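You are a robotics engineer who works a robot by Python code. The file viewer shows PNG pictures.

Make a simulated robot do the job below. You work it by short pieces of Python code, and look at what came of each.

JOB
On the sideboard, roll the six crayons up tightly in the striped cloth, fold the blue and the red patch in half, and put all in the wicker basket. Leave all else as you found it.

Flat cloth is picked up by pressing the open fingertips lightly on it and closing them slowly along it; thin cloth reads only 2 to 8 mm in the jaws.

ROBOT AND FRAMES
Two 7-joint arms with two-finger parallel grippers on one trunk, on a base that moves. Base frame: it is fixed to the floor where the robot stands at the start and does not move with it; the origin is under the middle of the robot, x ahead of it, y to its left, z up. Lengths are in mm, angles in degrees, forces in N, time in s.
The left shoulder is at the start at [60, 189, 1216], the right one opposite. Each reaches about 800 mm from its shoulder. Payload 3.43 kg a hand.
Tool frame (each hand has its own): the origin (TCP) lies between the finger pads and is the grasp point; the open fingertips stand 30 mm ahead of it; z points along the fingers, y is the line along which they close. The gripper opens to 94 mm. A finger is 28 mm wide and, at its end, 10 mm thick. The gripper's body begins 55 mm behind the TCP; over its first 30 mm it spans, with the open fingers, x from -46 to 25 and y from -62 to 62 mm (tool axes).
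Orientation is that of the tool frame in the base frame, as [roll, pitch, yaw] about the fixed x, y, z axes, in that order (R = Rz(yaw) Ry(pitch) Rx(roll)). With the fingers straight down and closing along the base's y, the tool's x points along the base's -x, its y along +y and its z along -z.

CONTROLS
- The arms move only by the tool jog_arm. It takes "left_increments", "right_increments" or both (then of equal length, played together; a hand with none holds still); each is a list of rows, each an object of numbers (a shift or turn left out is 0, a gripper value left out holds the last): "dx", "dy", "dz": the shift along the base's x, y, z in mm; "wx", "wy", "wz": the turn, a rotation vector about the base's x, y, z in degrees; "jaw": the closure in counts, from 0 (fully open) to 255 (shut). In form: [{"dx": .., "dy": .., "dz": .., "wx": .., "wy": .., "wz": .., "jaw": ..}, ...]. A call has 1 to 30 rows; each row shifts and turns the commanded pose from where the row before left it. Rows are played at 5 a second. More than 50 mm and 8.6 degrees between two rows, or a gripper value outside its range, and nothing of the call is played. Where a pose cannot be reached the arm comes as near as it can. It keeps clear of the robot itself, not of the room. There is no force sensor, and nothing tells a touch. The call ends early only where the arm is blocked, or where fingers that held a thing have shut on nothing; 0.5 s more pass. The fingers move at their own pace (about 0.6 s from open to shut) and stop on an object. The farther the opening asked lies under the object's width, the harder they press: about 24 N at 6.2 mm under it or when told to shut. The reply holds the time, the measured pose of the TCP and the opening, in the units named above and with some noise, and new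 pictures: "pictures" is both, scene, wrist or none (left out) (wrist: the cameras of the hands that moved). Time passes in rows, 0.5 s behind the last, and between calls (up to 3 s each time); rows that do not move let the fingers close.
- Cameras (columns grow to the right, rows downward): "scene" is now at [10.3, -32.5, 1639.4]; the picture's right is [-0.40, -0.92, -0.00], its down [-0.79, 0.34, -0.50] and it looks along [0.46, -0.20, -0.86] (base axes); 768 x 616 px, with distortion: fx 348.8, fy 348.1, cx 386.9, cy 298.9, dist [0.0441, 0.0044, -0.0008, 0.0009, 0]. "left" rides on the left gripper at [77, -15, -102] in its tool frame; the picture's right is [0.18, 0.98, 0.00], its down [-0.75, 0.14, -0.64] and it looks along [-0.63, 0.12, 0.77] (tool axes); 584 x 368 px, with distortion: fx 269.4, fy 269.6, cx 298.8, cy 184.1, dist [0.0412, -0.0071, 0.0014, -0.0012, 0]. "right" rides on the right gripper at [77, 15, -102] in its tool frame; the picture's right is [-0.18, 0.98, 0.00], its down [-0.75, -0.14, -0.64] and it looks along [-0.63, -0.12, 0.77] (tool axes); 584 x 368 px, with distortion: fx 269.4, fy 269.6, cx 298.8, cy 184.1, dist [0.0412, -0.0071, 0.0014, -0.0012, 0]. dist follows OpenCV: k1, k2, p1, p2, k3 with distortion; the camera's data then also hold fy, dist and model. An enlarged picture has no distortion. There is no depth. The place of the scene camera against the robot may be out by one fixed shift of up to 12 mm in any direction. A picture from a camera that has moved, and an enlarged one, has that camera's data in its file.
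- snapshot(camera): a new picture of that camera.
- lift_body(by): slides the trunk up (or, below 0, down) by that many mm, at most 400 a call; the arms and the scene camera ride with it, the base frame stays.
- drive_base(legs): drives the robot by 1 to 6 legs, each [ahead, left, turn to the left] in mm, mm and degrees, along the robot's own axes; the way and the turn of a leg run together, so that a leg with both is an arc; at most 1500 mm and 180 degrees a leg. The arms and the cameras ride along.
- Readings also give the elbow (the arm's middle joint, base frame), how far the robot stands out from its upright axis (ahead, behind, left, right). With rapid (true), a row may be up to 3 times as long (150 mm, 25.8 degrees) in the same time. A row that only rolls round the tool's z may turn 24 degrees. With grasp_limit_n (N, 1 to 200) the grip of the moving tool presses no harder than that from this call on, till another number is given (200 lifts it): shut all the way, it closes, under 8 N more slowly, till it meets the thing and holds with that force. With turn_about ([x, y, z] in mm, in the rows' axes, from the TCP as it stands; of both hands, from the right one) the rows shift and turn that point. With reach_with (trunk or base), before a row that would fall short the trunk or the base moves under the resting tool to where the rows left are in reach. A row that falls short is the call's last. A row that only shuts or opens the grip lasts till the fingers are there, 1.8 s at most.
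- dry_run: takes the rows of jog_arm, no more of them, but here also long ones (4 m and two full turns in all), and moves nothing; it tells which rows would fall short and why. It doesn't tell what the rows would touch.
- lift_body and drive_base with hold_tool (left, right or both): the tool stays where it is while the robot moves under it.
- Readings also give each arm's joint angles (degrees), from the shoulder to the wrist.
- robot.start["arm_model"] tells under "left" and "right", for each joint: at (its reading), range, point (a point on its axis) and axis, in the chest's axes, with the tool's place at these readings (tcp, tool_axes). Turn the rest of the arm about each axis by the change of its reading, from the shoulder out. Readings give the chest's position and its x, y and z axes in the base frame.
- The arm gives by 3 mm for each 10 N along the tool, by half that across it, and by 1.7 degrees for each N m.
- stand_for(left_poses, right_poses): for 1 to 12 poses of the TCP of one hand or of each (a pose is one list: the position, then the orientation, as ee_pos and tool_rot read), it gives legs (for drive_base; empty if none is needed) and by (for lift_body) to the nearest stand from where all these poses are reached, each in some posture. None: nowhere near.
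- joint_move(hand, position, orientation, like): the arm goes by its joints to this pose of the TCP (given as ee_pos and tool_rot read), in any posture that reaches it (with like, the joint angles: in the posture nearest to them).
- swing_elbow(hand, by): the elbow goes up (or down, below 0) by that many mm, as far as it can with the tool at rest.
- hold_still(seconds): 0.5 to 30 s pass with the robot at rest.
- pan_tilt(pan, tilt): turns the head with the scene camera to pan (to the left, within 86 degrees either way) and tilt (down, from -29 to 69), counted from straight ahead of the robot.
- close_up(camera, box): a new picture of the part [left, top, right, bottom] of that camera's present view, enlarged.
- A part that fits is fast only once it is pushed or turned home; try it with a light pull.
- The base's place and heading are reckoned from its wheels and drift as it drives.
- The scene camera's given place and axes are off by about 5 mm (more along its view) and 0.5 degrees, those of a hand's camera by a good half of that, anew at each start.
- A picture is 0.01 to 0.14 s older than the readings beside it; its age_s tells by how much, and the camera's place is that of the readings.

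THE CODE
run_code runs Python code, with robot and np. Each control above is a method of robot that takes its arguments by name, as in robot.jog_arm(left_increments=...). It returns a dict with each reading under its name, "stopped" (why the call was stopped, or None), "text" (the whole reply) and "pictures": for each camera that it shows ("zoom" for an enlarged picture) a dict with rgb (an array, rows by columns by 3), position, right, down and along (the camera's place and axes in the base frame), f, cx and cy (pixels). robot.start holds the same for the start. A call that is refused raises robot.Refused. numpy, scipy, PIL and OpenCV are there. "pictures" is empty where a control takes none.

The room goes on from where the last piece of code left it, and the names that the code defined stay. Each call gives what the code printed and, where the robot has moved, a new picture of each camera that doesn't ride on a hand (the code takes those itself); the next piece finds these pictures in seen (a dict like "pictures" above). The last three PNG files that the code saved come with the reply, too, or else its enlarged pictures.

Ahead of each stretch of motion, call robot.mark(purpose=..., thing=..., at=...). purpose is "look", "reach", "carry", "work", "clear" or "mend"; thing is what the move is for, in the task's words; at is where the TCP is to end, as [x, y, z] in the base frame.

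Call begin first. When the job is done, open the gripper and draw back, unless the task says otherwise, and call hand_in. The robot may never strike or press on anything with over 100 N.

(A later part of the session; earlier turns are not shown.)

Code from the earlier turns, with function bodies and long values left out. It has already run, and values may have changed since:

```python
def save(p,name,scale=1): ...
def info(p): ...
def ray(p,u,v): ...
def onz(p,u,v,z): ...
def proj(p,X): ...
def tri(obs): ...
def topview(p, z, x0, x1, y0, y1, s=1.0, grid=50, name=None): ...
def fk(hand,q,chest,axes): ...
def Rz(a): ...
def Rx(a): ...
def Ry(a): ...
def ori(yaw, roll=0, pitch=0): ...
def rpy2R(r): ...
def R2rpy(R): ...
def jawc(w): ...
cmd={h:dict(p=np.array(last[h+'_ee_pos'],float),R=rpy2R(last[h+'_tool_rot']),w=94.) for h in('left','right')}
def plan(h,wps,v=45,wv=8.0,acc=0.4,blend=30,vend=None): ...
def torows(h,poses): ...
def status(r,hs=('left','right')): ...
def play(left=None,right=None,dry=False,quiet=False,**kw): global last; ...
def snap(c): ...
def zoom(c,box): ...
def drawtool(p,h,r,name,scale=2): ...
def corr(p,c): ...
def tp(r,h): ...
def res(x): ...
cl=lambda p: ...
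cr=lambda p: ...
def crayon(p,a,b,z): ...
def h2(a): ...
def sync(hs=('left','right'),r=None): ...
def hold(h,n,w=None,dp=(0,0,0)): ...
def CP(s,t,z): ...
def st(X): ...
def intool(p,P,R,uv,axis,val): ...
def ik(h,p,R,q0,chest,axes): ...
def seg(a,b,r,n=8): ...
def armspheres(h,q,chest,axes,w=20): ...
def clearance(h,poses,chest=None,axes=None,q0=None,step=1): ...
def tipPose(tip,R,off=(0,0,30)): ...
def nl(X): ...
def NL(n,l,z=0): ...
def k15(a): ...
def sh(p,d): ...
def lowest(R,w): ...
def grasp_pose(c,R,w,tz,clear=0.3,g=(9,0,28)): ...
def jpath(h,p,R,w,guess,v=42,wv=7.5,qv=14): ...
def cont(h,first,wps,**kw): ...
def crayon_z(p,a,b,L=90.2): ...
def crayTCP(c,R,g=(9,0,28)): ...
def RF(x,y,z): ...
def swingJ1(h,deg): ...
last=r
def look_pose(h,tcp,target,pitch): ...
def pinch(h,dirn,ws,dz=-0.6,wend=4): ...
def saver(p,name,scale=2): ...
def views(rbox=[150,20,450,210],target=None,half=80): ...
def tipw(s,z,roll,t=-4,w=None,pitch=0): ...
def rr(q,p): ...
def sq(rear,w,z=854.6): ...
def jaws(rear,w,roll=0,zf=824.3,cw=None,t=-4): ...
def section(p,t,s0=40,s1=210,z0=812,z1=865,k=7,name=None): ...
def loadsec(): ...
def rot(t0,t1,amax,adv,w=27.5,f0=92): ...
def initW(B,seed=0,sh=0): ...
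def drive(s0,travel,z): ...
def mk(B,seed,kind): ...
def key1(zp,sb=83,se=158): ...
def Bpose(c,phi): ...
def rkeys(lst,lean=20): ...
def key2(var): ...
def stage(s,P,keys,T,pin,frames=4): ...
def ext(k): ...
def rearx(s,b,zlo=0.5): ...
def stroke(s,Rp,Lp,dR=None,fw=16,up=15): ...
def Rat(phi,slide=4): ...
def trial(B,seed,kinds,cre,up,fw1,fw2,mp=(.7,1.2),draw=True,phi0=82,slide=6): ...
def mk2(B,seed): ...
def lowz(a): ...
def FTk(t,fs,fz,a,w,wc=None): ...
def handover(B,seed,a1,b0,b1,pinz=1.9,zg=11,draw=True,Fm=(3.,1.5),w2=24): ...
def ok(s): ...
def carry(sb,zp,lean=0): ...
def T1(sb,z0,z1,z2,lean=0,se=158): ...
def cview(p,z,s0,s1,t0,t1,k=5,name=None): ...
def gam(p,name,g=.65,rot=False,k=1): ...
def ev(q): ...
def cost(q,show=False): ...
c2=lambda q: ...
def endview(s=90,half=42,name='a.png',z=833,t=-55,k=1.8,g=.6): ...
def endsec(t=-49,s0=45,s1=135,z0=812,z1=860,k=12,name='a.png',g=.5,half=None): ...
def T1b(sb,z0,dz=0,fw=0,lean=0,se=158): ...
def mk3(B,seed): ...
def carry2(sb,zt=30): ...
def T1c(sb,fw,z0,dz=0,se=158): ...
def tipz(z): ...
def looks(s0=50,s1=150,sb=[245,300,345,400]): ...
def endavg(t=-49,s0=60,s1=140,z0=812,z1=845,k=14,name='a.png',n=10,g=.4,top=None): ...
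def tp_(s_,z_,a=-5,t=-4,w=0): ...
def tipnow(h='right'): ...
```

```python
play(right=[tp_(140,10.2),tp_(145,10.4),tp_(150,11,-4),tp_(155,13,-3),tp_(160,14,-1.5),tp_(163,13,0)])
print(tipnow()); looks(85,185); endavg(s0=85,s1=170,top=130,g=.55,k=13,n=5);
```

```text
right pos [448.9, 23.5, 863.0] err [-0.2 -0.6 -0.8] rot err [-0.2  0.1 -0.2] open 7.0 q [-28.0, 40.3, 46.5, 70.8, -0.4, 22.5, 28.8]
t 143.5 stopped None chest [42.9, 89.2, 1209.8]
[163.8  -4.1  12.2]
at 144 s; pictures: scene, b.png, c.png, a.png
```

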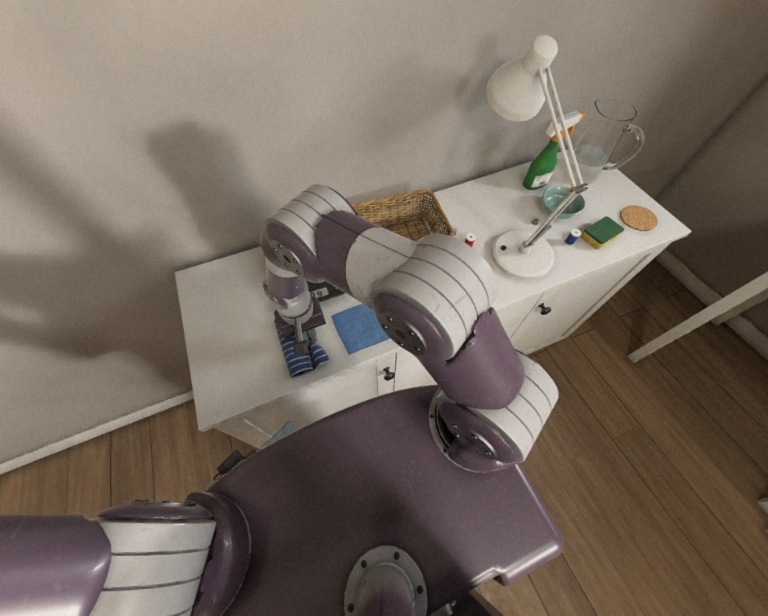

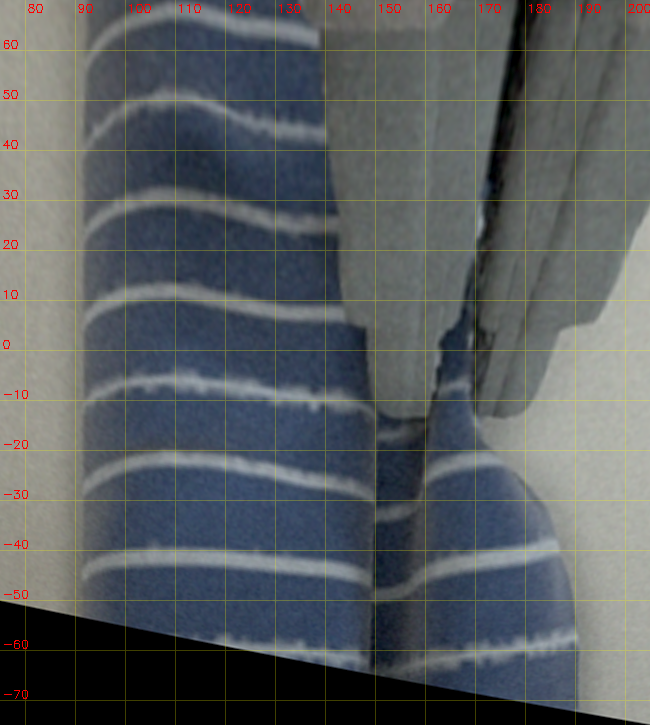

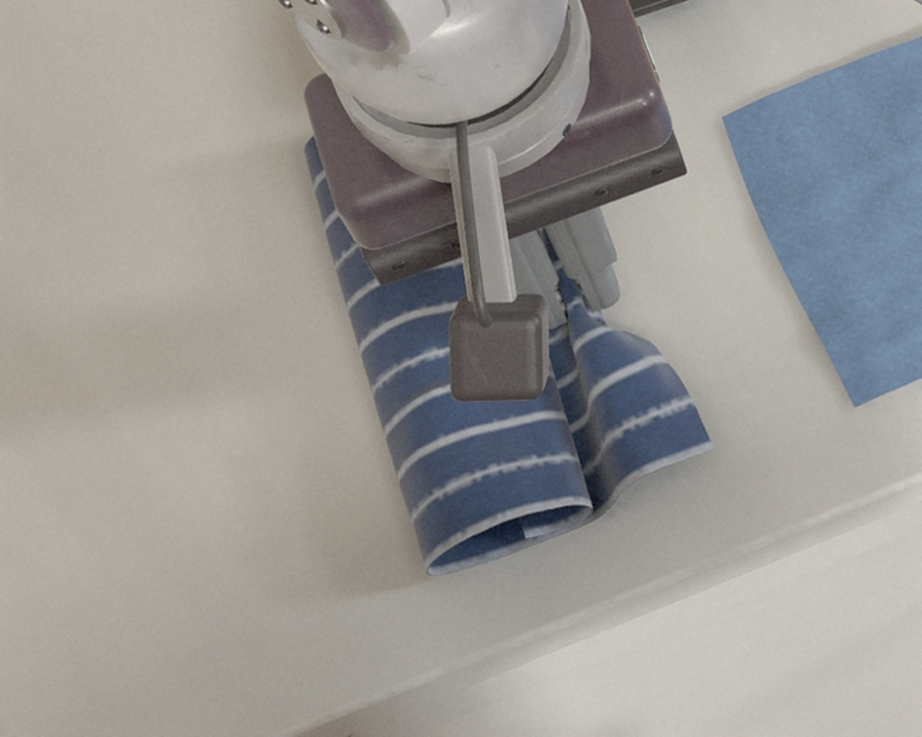

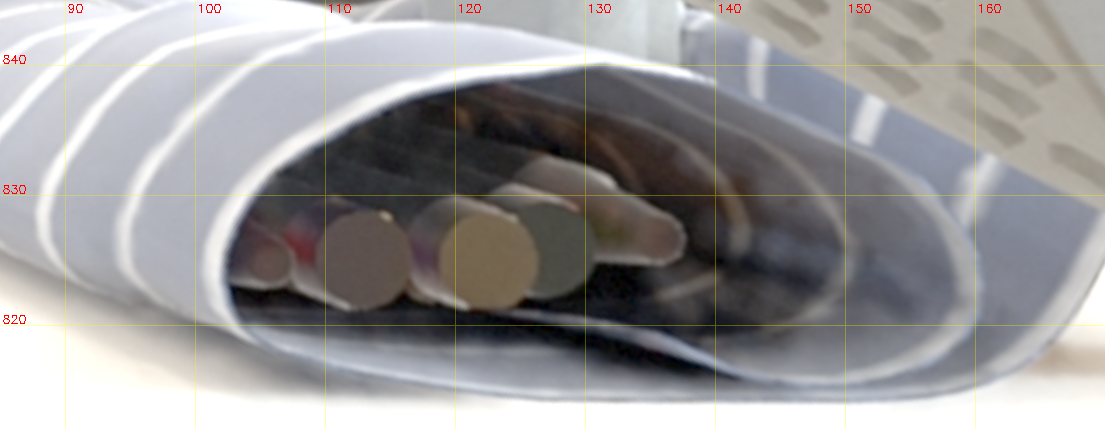

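```python
robot.mark(purpose='clear',thing='tail of the striped cloth',at=list(map(float,tp_(180,30,0)[0])))
pl=[tp_(166,8,0),tp_(168,6,0),tp_(172,6,0,w=15),tp_(177,7,0,w=25),tp_(182,9,0,w=34),tp_(184,14,0,w=38),tp_(183,24,0,w=42)]
play(right=pl,quiet=True)
robot.mark(purpose='reach',thing='loose roll of the striped cloth',at=list(map(float,tp_(124,6,0)[0])))
pl=plan('right',[tp_(175,36,0,w=50),tp_(135,37,0,w=66),tp_(124,30,0,w=68),tp_(124,14,0,w=68)],v=22,blend=8)
play(right=pl); print(tipnow()); looks(85,195); endavg(s0=85,s1=170,top=130,g=.55,k=13,n=5);
```

```text
right pos [455.1, 61.8, 863.7] err [-0.1 -0.9 -1.1] rot err [-0.1  0.2 -0.2] open 67.0 q [-32.6, 43.7, 43.4, 67.2, 0.0, 25.8, 33.0]
t 147.0 stopped None chest [43.0, 89.5, 1209.8]
[124.9  -4.   12.9]
at 147 s; pictures: scene, b.png, c.png, a.png
```

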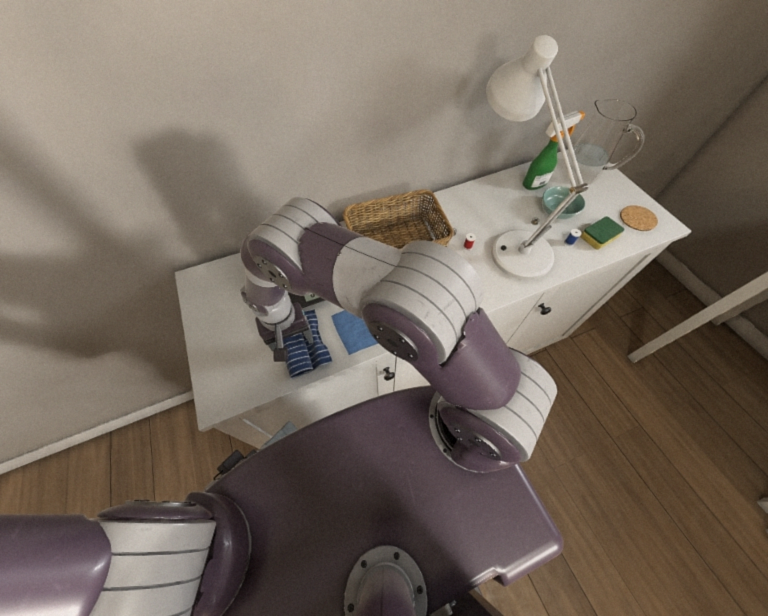

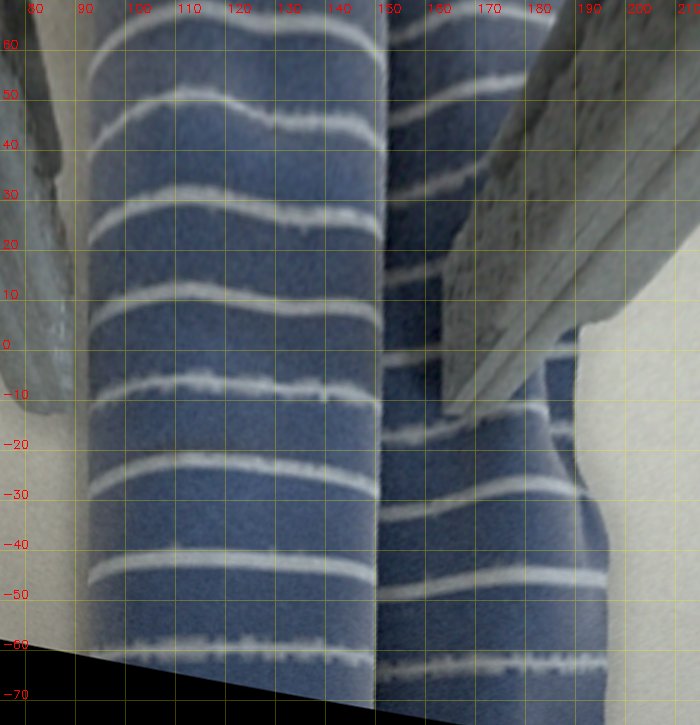

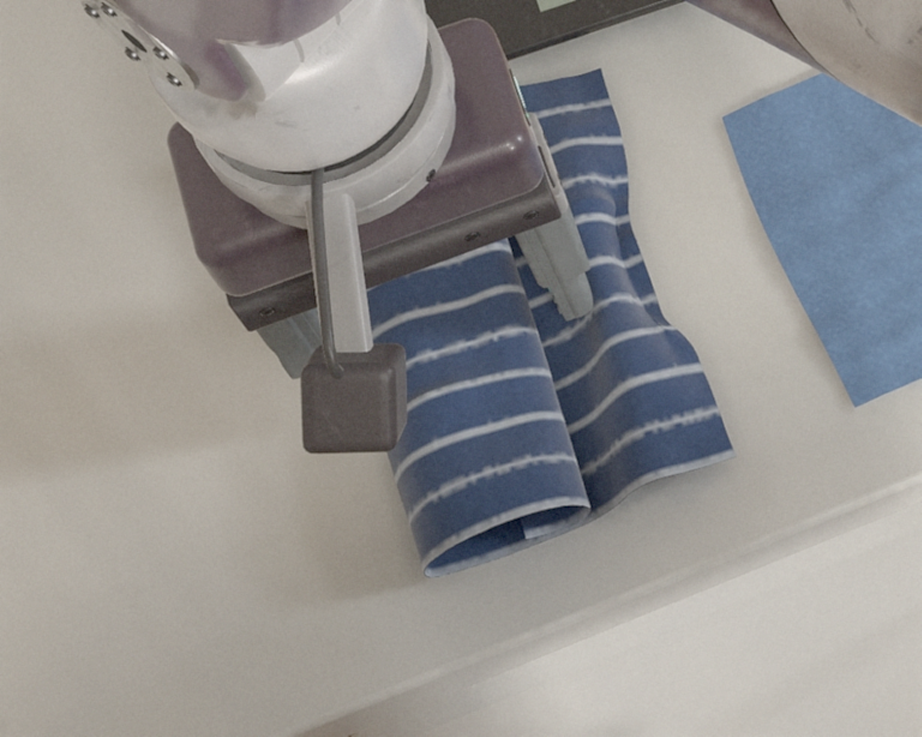

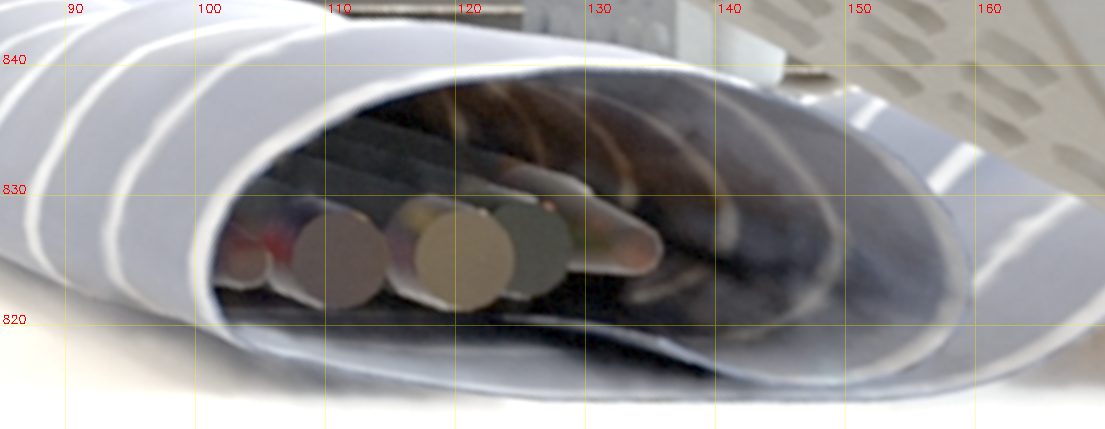

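```python
def jw(rear,w,z,a=0,cw=None): return tp_(rear+w/2,z,a,w=w if cw is None else cw)
robot.mark(purpose='work',thing='striped cloth, tightening the roll',at=list(map(float,jw(93,30,3.6)[0])))
pl=[jw(91.5,63,9),jw(92.5,59.5,6.5),jw(93,56,5.5),jw(93,52.7,4.5),jw(93,49.4,3.8),jw(93,46,3.6),jw(93,42.7,3.6)]
play(right=pl,grasp_limit_n=7); print(tipnow()); looks(80,190); endavg(s0=80,s1=165,z1=860,top=130,g=.55,k=13,n=5);
```

```text
right pos [456.8, 71.8, 853.5] err [ 0.1 -0.4 -0.9] rot err [-0.2  0.  -0.3] open 40.3 q [-33.8, 46.4, 42.6, 65.1, -0.2, 25.9, 34.4]
t 148.9 stopped None chest [42.9, 89.4, 1209.8]
[114.8  -3.8   2.7]
at 149 s; pictures: scene, b.png, c.png, a.png
```

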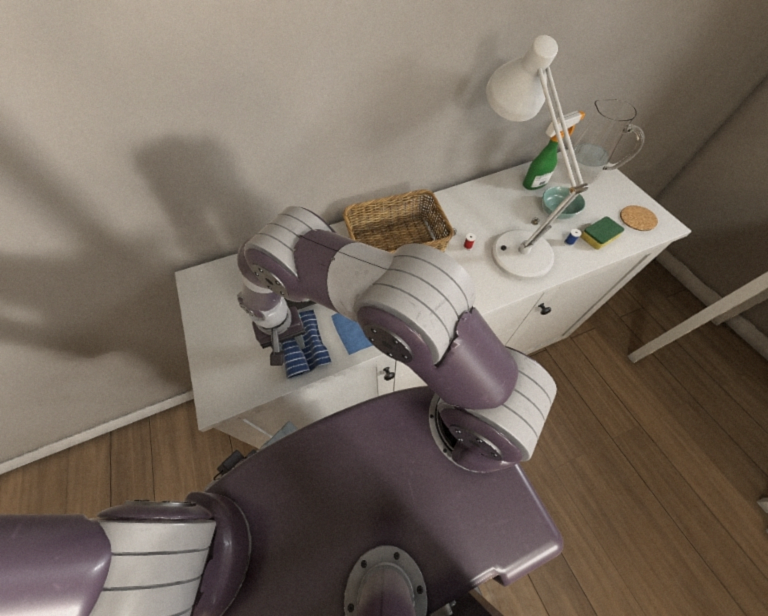

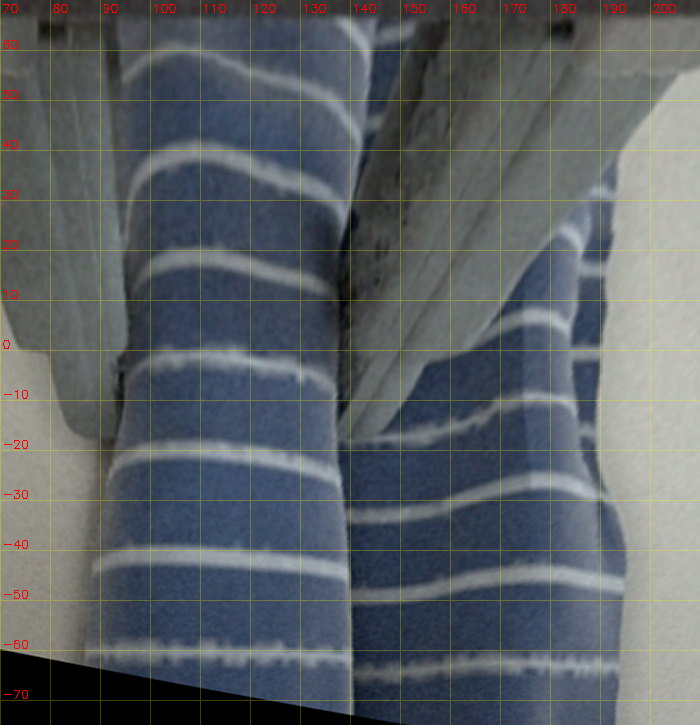

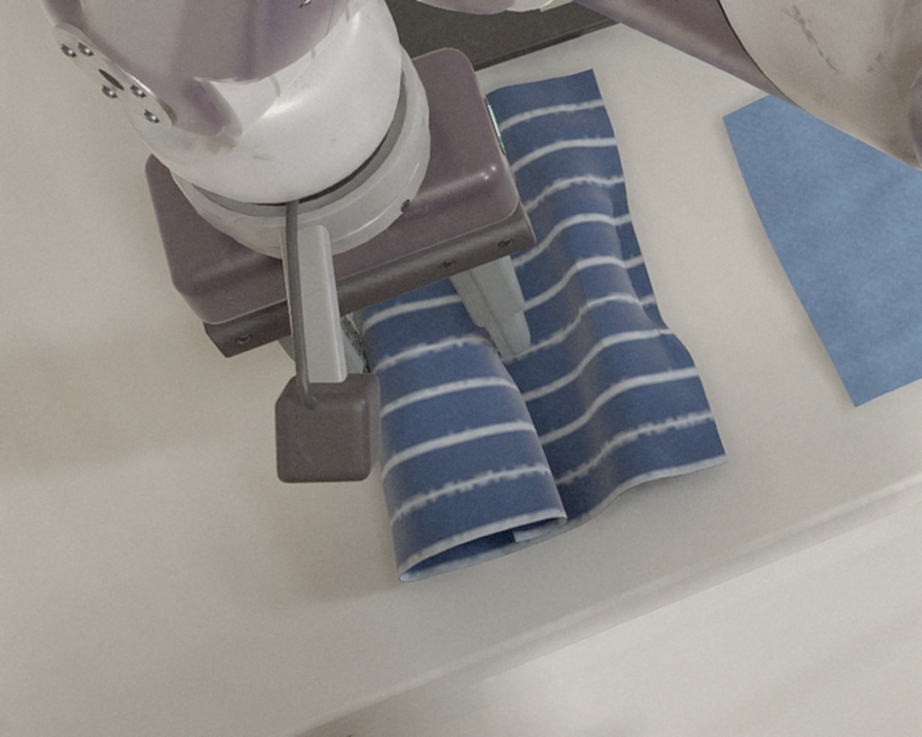

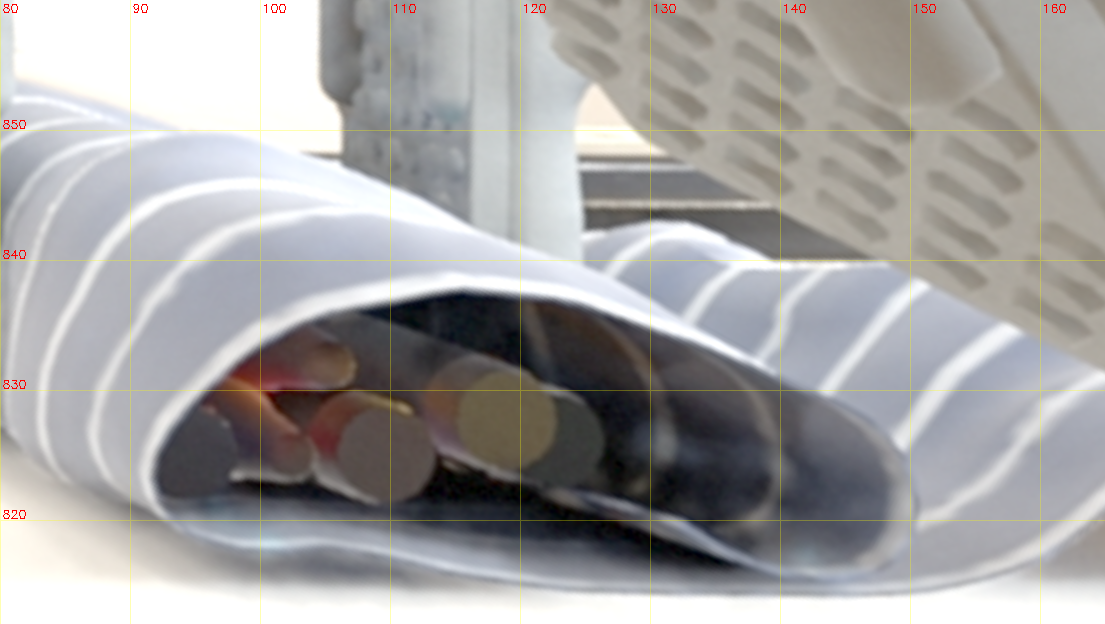

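```python
play(right=[jw(94,39.3,3.5),jw(94,36,3.4),jw(94,32.8,3.3)]); print(tipnow()); looks(80,190); endavg(s0=80,s1=155,z1=858,top=130,g=.55,k=14,n=5);
```

```text
right pos [457.7, 75.0, 853.4] err [ 0.4 -1.1 -0.7] rot err [-0.3  0.2 -0.3] open 31.7 q [-34.2, 47.0, 42.1, 64.5, -0.3, 26.6, 34.9]
t 150.0 stopped None chest [42.9, 89.5, 1209.8]
[111.6  -3.5   2.6]
at 152 s; pictures: scene, b.png, c.png, a.png
```

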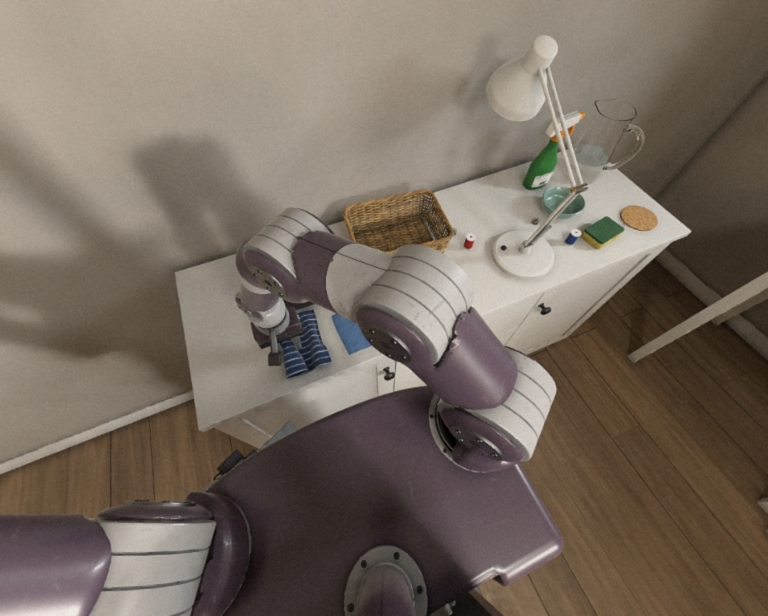

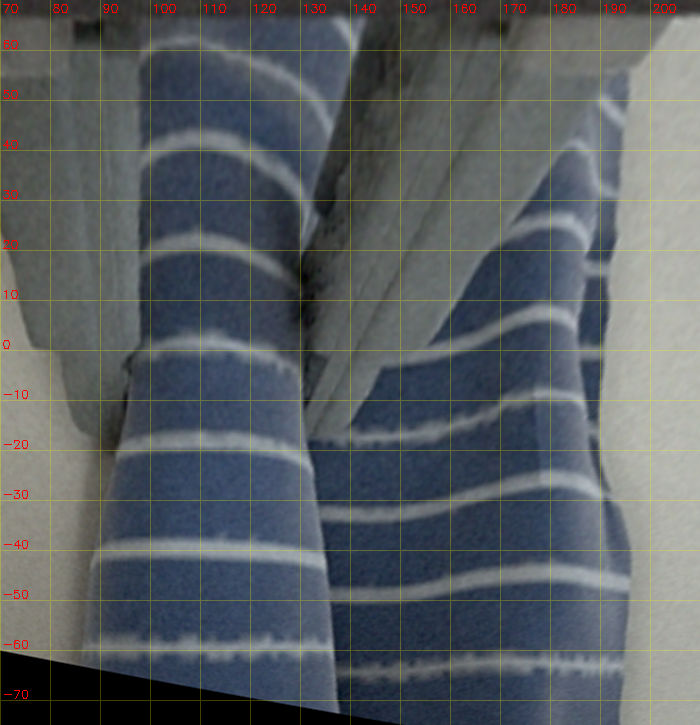

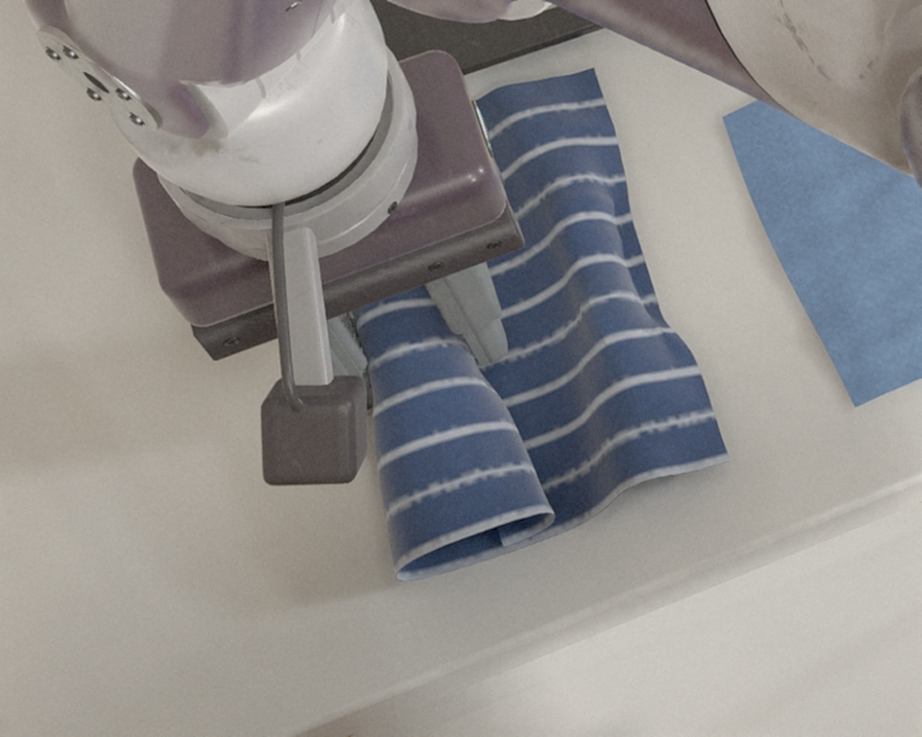

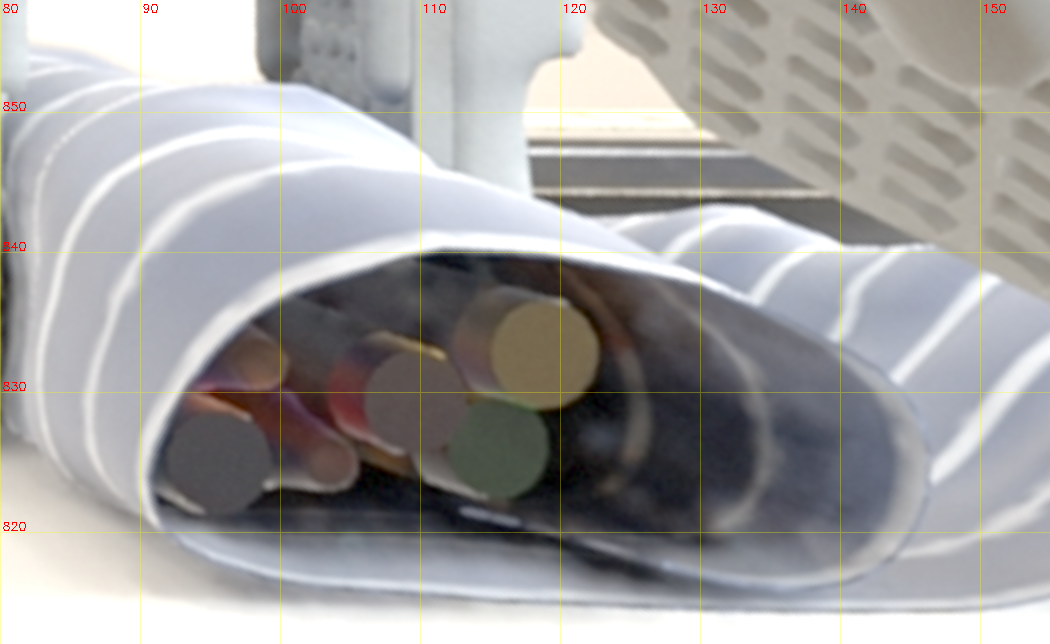

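```python
play(right=[jw(94,29.3,3.3),jw(94,26,3.3),jw(94,25,3.3,cw=22.7),jw(94,25,3.3,cw=22.7)]); print(tipnow()); looks(80,190); endavg(s0=80,s1=155,z1=858,top=130,g=.55,k=14,n=5);
```

```text
right pos [458.1, 79.1, 853.1] err [ 0.2 -0.8 -1. ] rot err [-0.2  0.2 -0.2] open 23.0 q [-34.6, 47.4, 41.8, 64.1, 0.0, 26.9, 35.0]
t 158.1 stopped None chest [42.9, 89.6, 1209.8]
[107.4  -3.8   2.3]
at 158 s; pictures: scene, b.png, c.png, a.png
```

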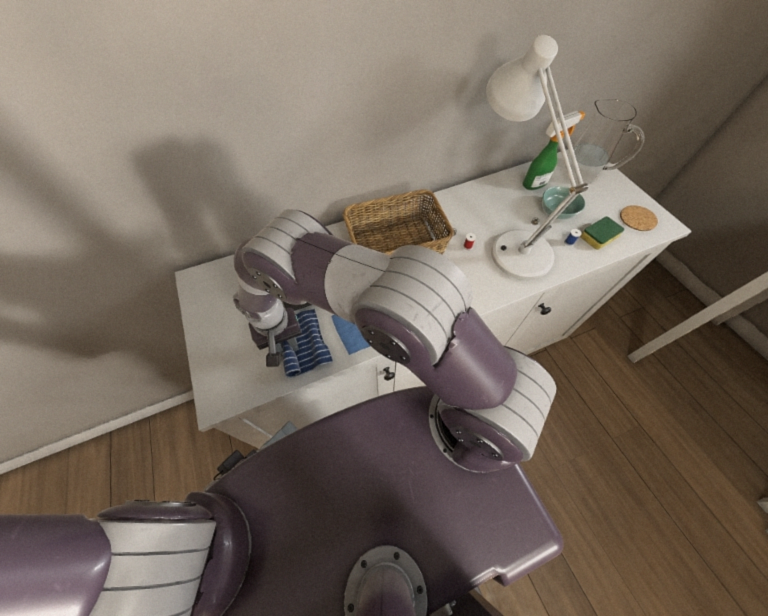

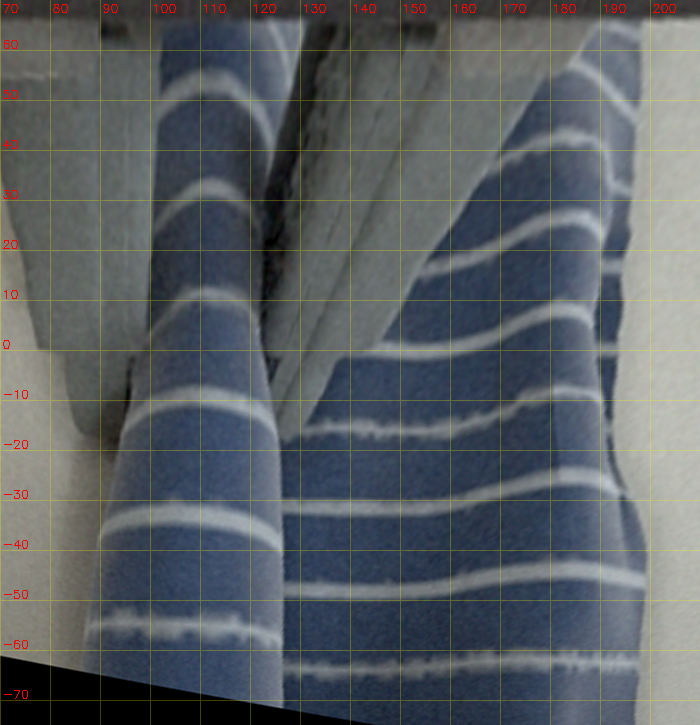

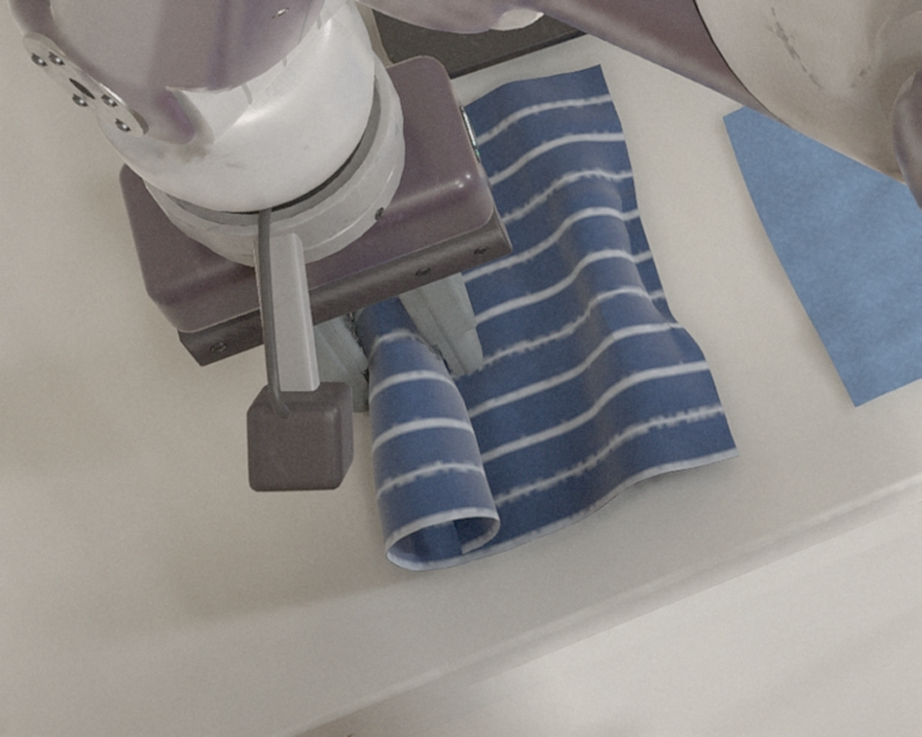

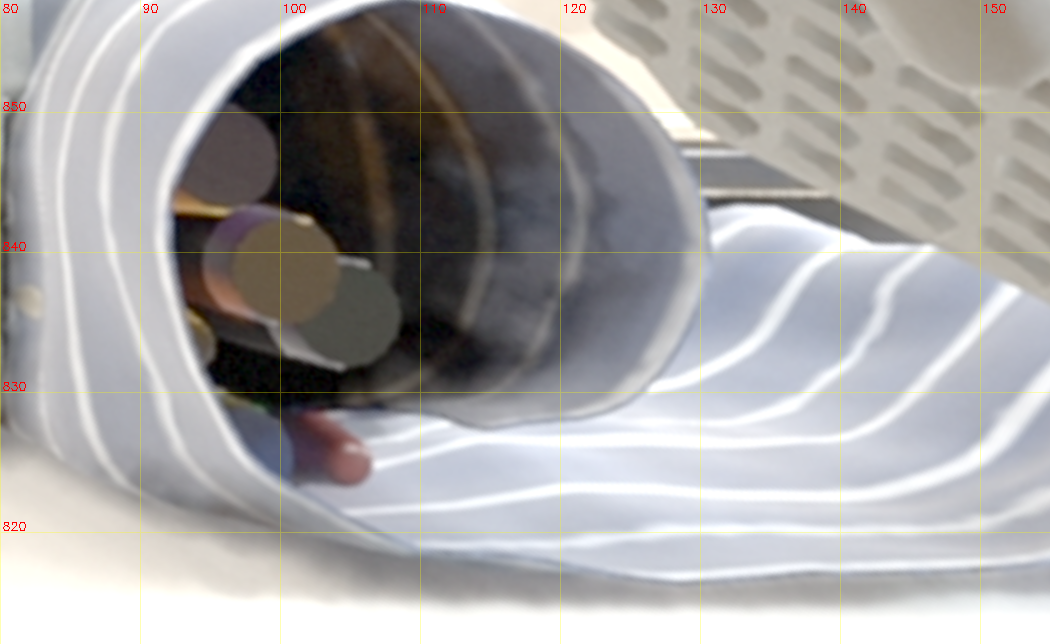

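```python
endavg(s0=72,s1=135,z0=815,z1=865,top=100,g=.5,k=17,n=16,name='a.png')
zs=zoom('scene',[270,345,322,387]); gam(zs,'b.png',k=1.3,g=.5)
c=proj(cr(snap('right')),CP(108,-25,840))[0]; zr=zoom('right',[c[0]-130,max(0,c[1]-90),c[0]+130,c[1]+74]); gam(zr,'c.png',rot=True,k=1.6)
```

```text
at 158 s; pictures: a.png, b.png, c.png
```

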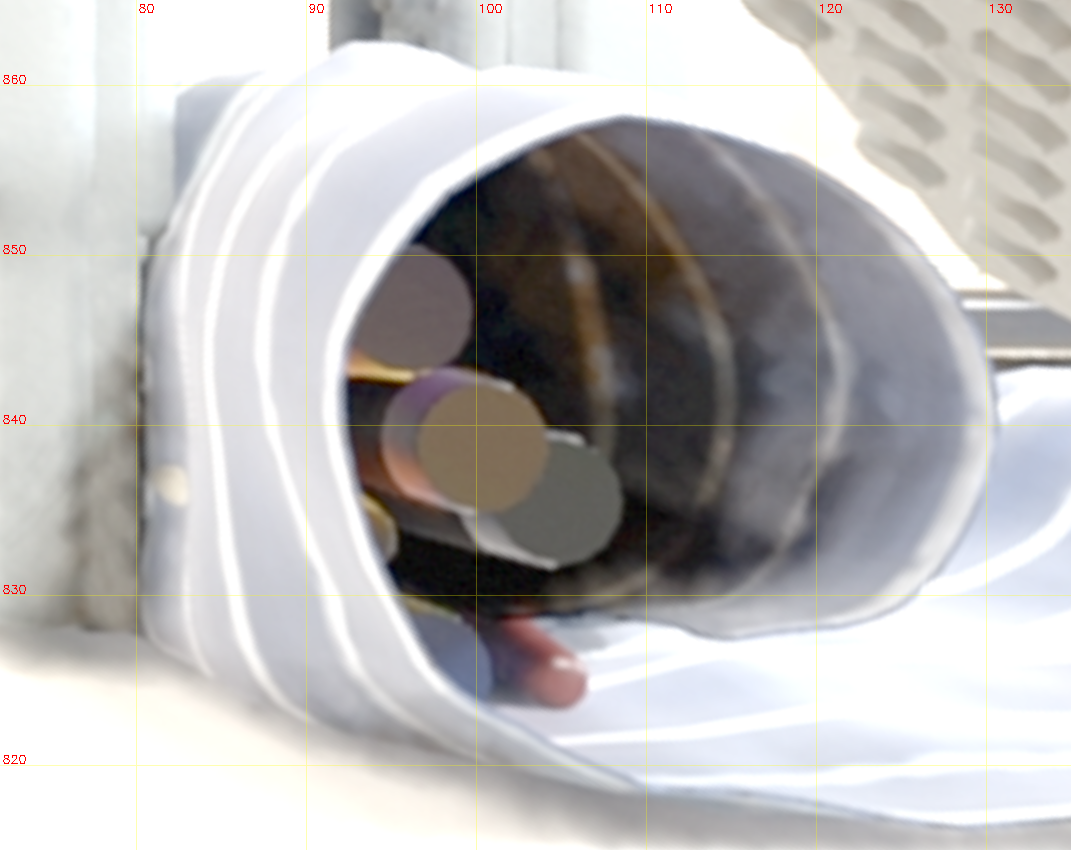

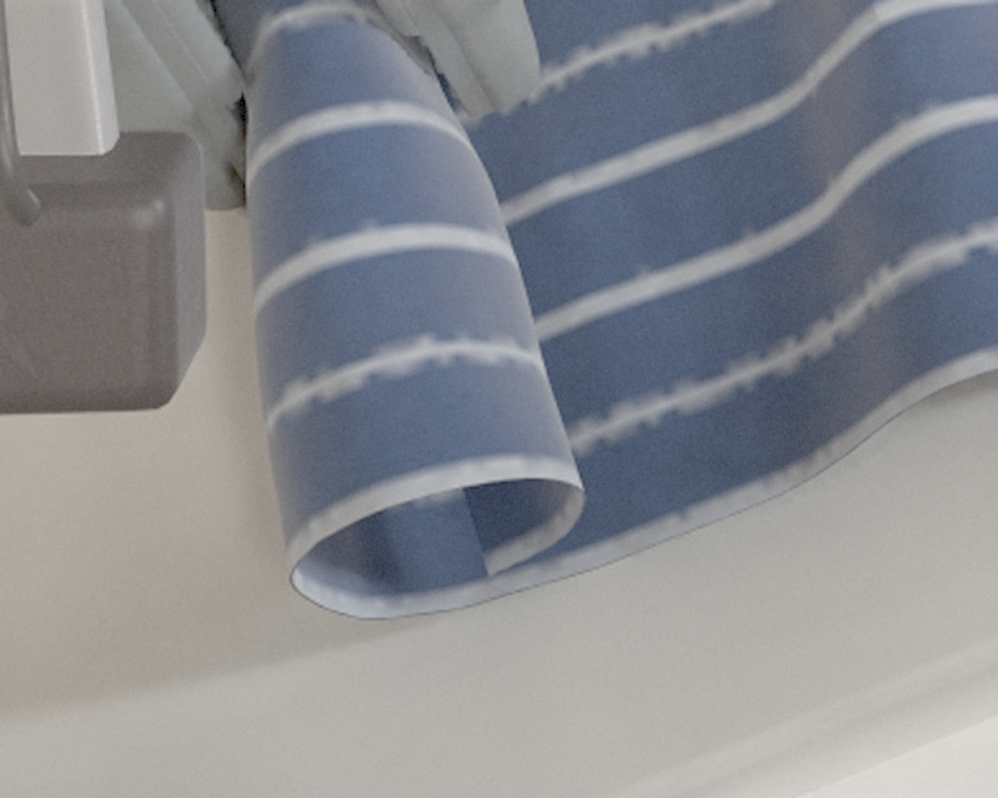

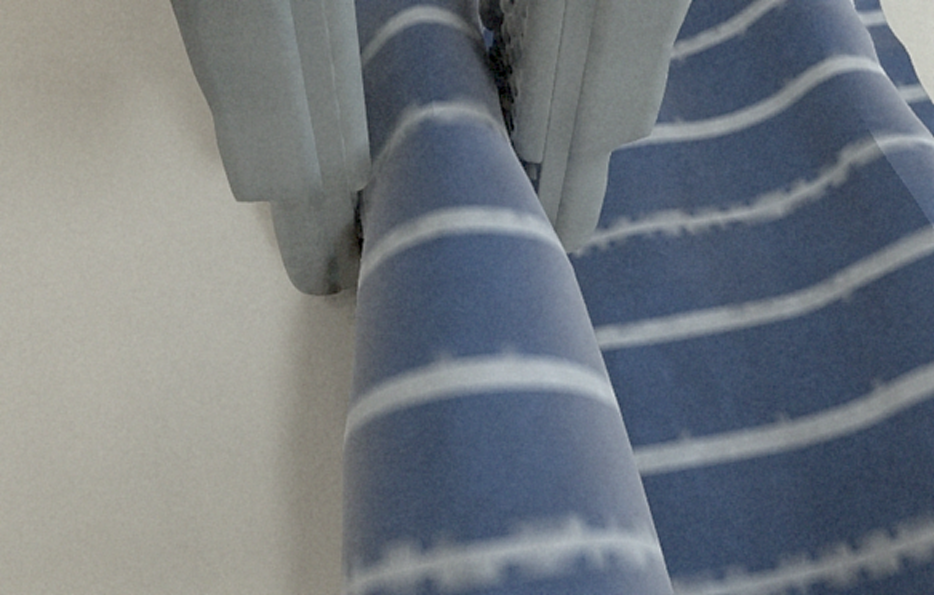

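```python
def jf(front,w,z,a=0): return tp_(front-w/2,z,a,w=w)
robot.mark(purpose='mend',thing='striped cloth, hem caught on a crayon',at=list(map(float,jf(118,33,3.5)[0])))
play(right=[jf(118.2,26.3,3.5),jf(118.2,29.6,3.6),jf(118.2,33,3.6)]); print(tipnow()); looks(70,180); endavg(s0=72,s1=140,z0=815,z1=862,top=100,g=.5,k=16,n=10,name='a.png');
```

```text
right pos [458.6, 83.6, 853.7] err [-0.  -1.1 -0.7] rot err [-0.1  0.2 -0.2] open 33.1 q [-35.0, 47.7, 41.5, 63.7, 0.2, 27.2, 35.2]
t 159.0 stopped None chest [42.9, 89.5, 1209.8]
[102.8  -4.    2.9]
at 159 s; pictures: scene, b.png, c.png, a.png
```

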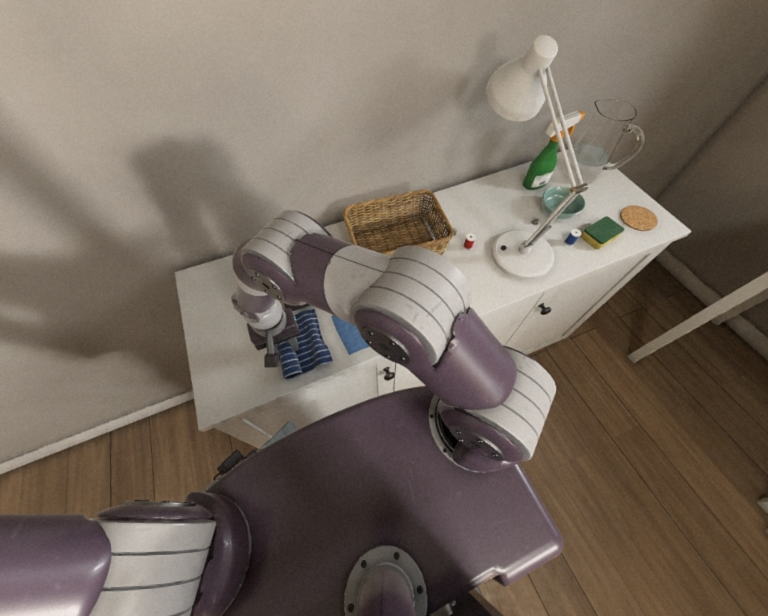

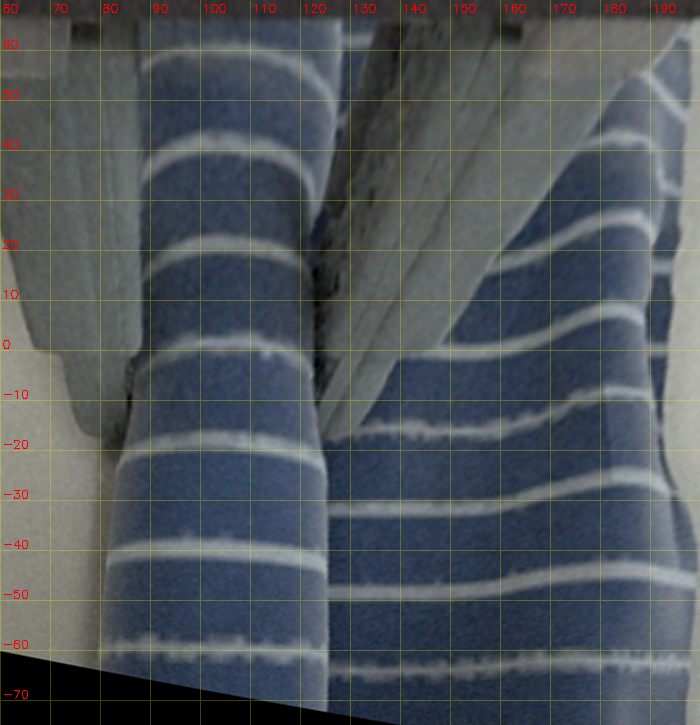

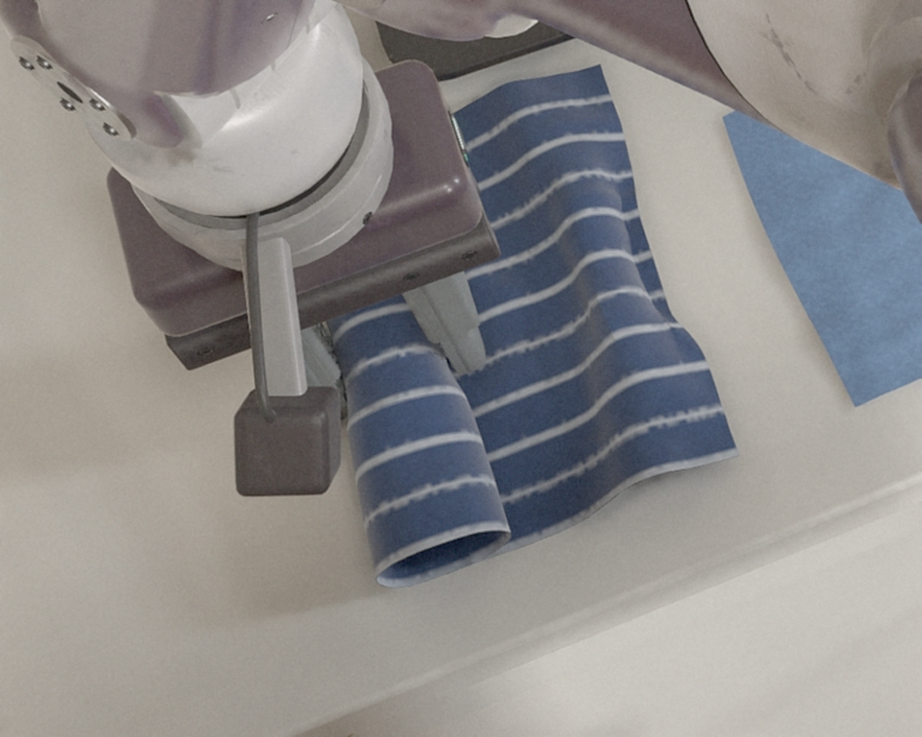

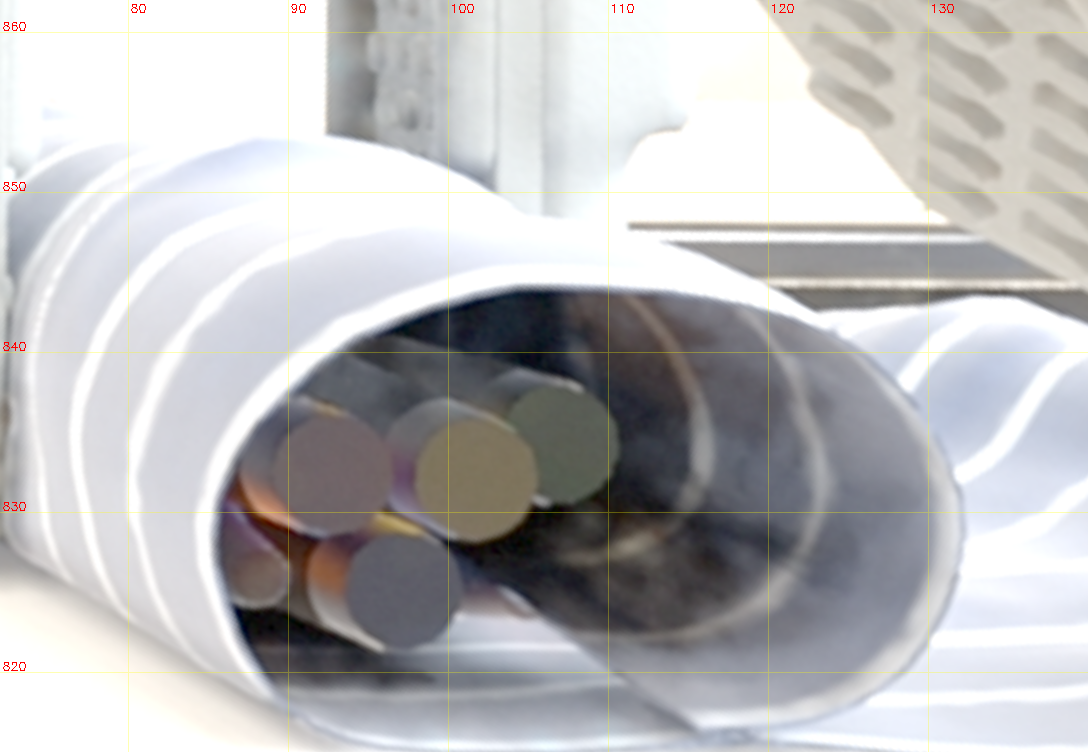

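```python
play(right=[jw(85.4,36.3,3.7),jw(85.4,39.6,3.8),jw(85.4,43,3.8)]); print(tipnow()); looks(70,180); endavg(s0=72,s1=145,z0=812,z1=856,top=100,g=.5,k=15,n=10,name='a.png');
```

```text
right pos [458.4, 78.6, 853.9] err [ 0.6 -0.9 -0.7] rot err [-0.2  0.3 -0.2] open 43.0 q [-34.4, 47.3, 41.7, 64.1, 0.2, 27.1, 34.7]
t 159.9 stopped None chest [42.9, 89.6, 1209.8]
[107.8  -3.4   3.1]
at 160 s; pictures: scene, b.png, c.png, a.png
```

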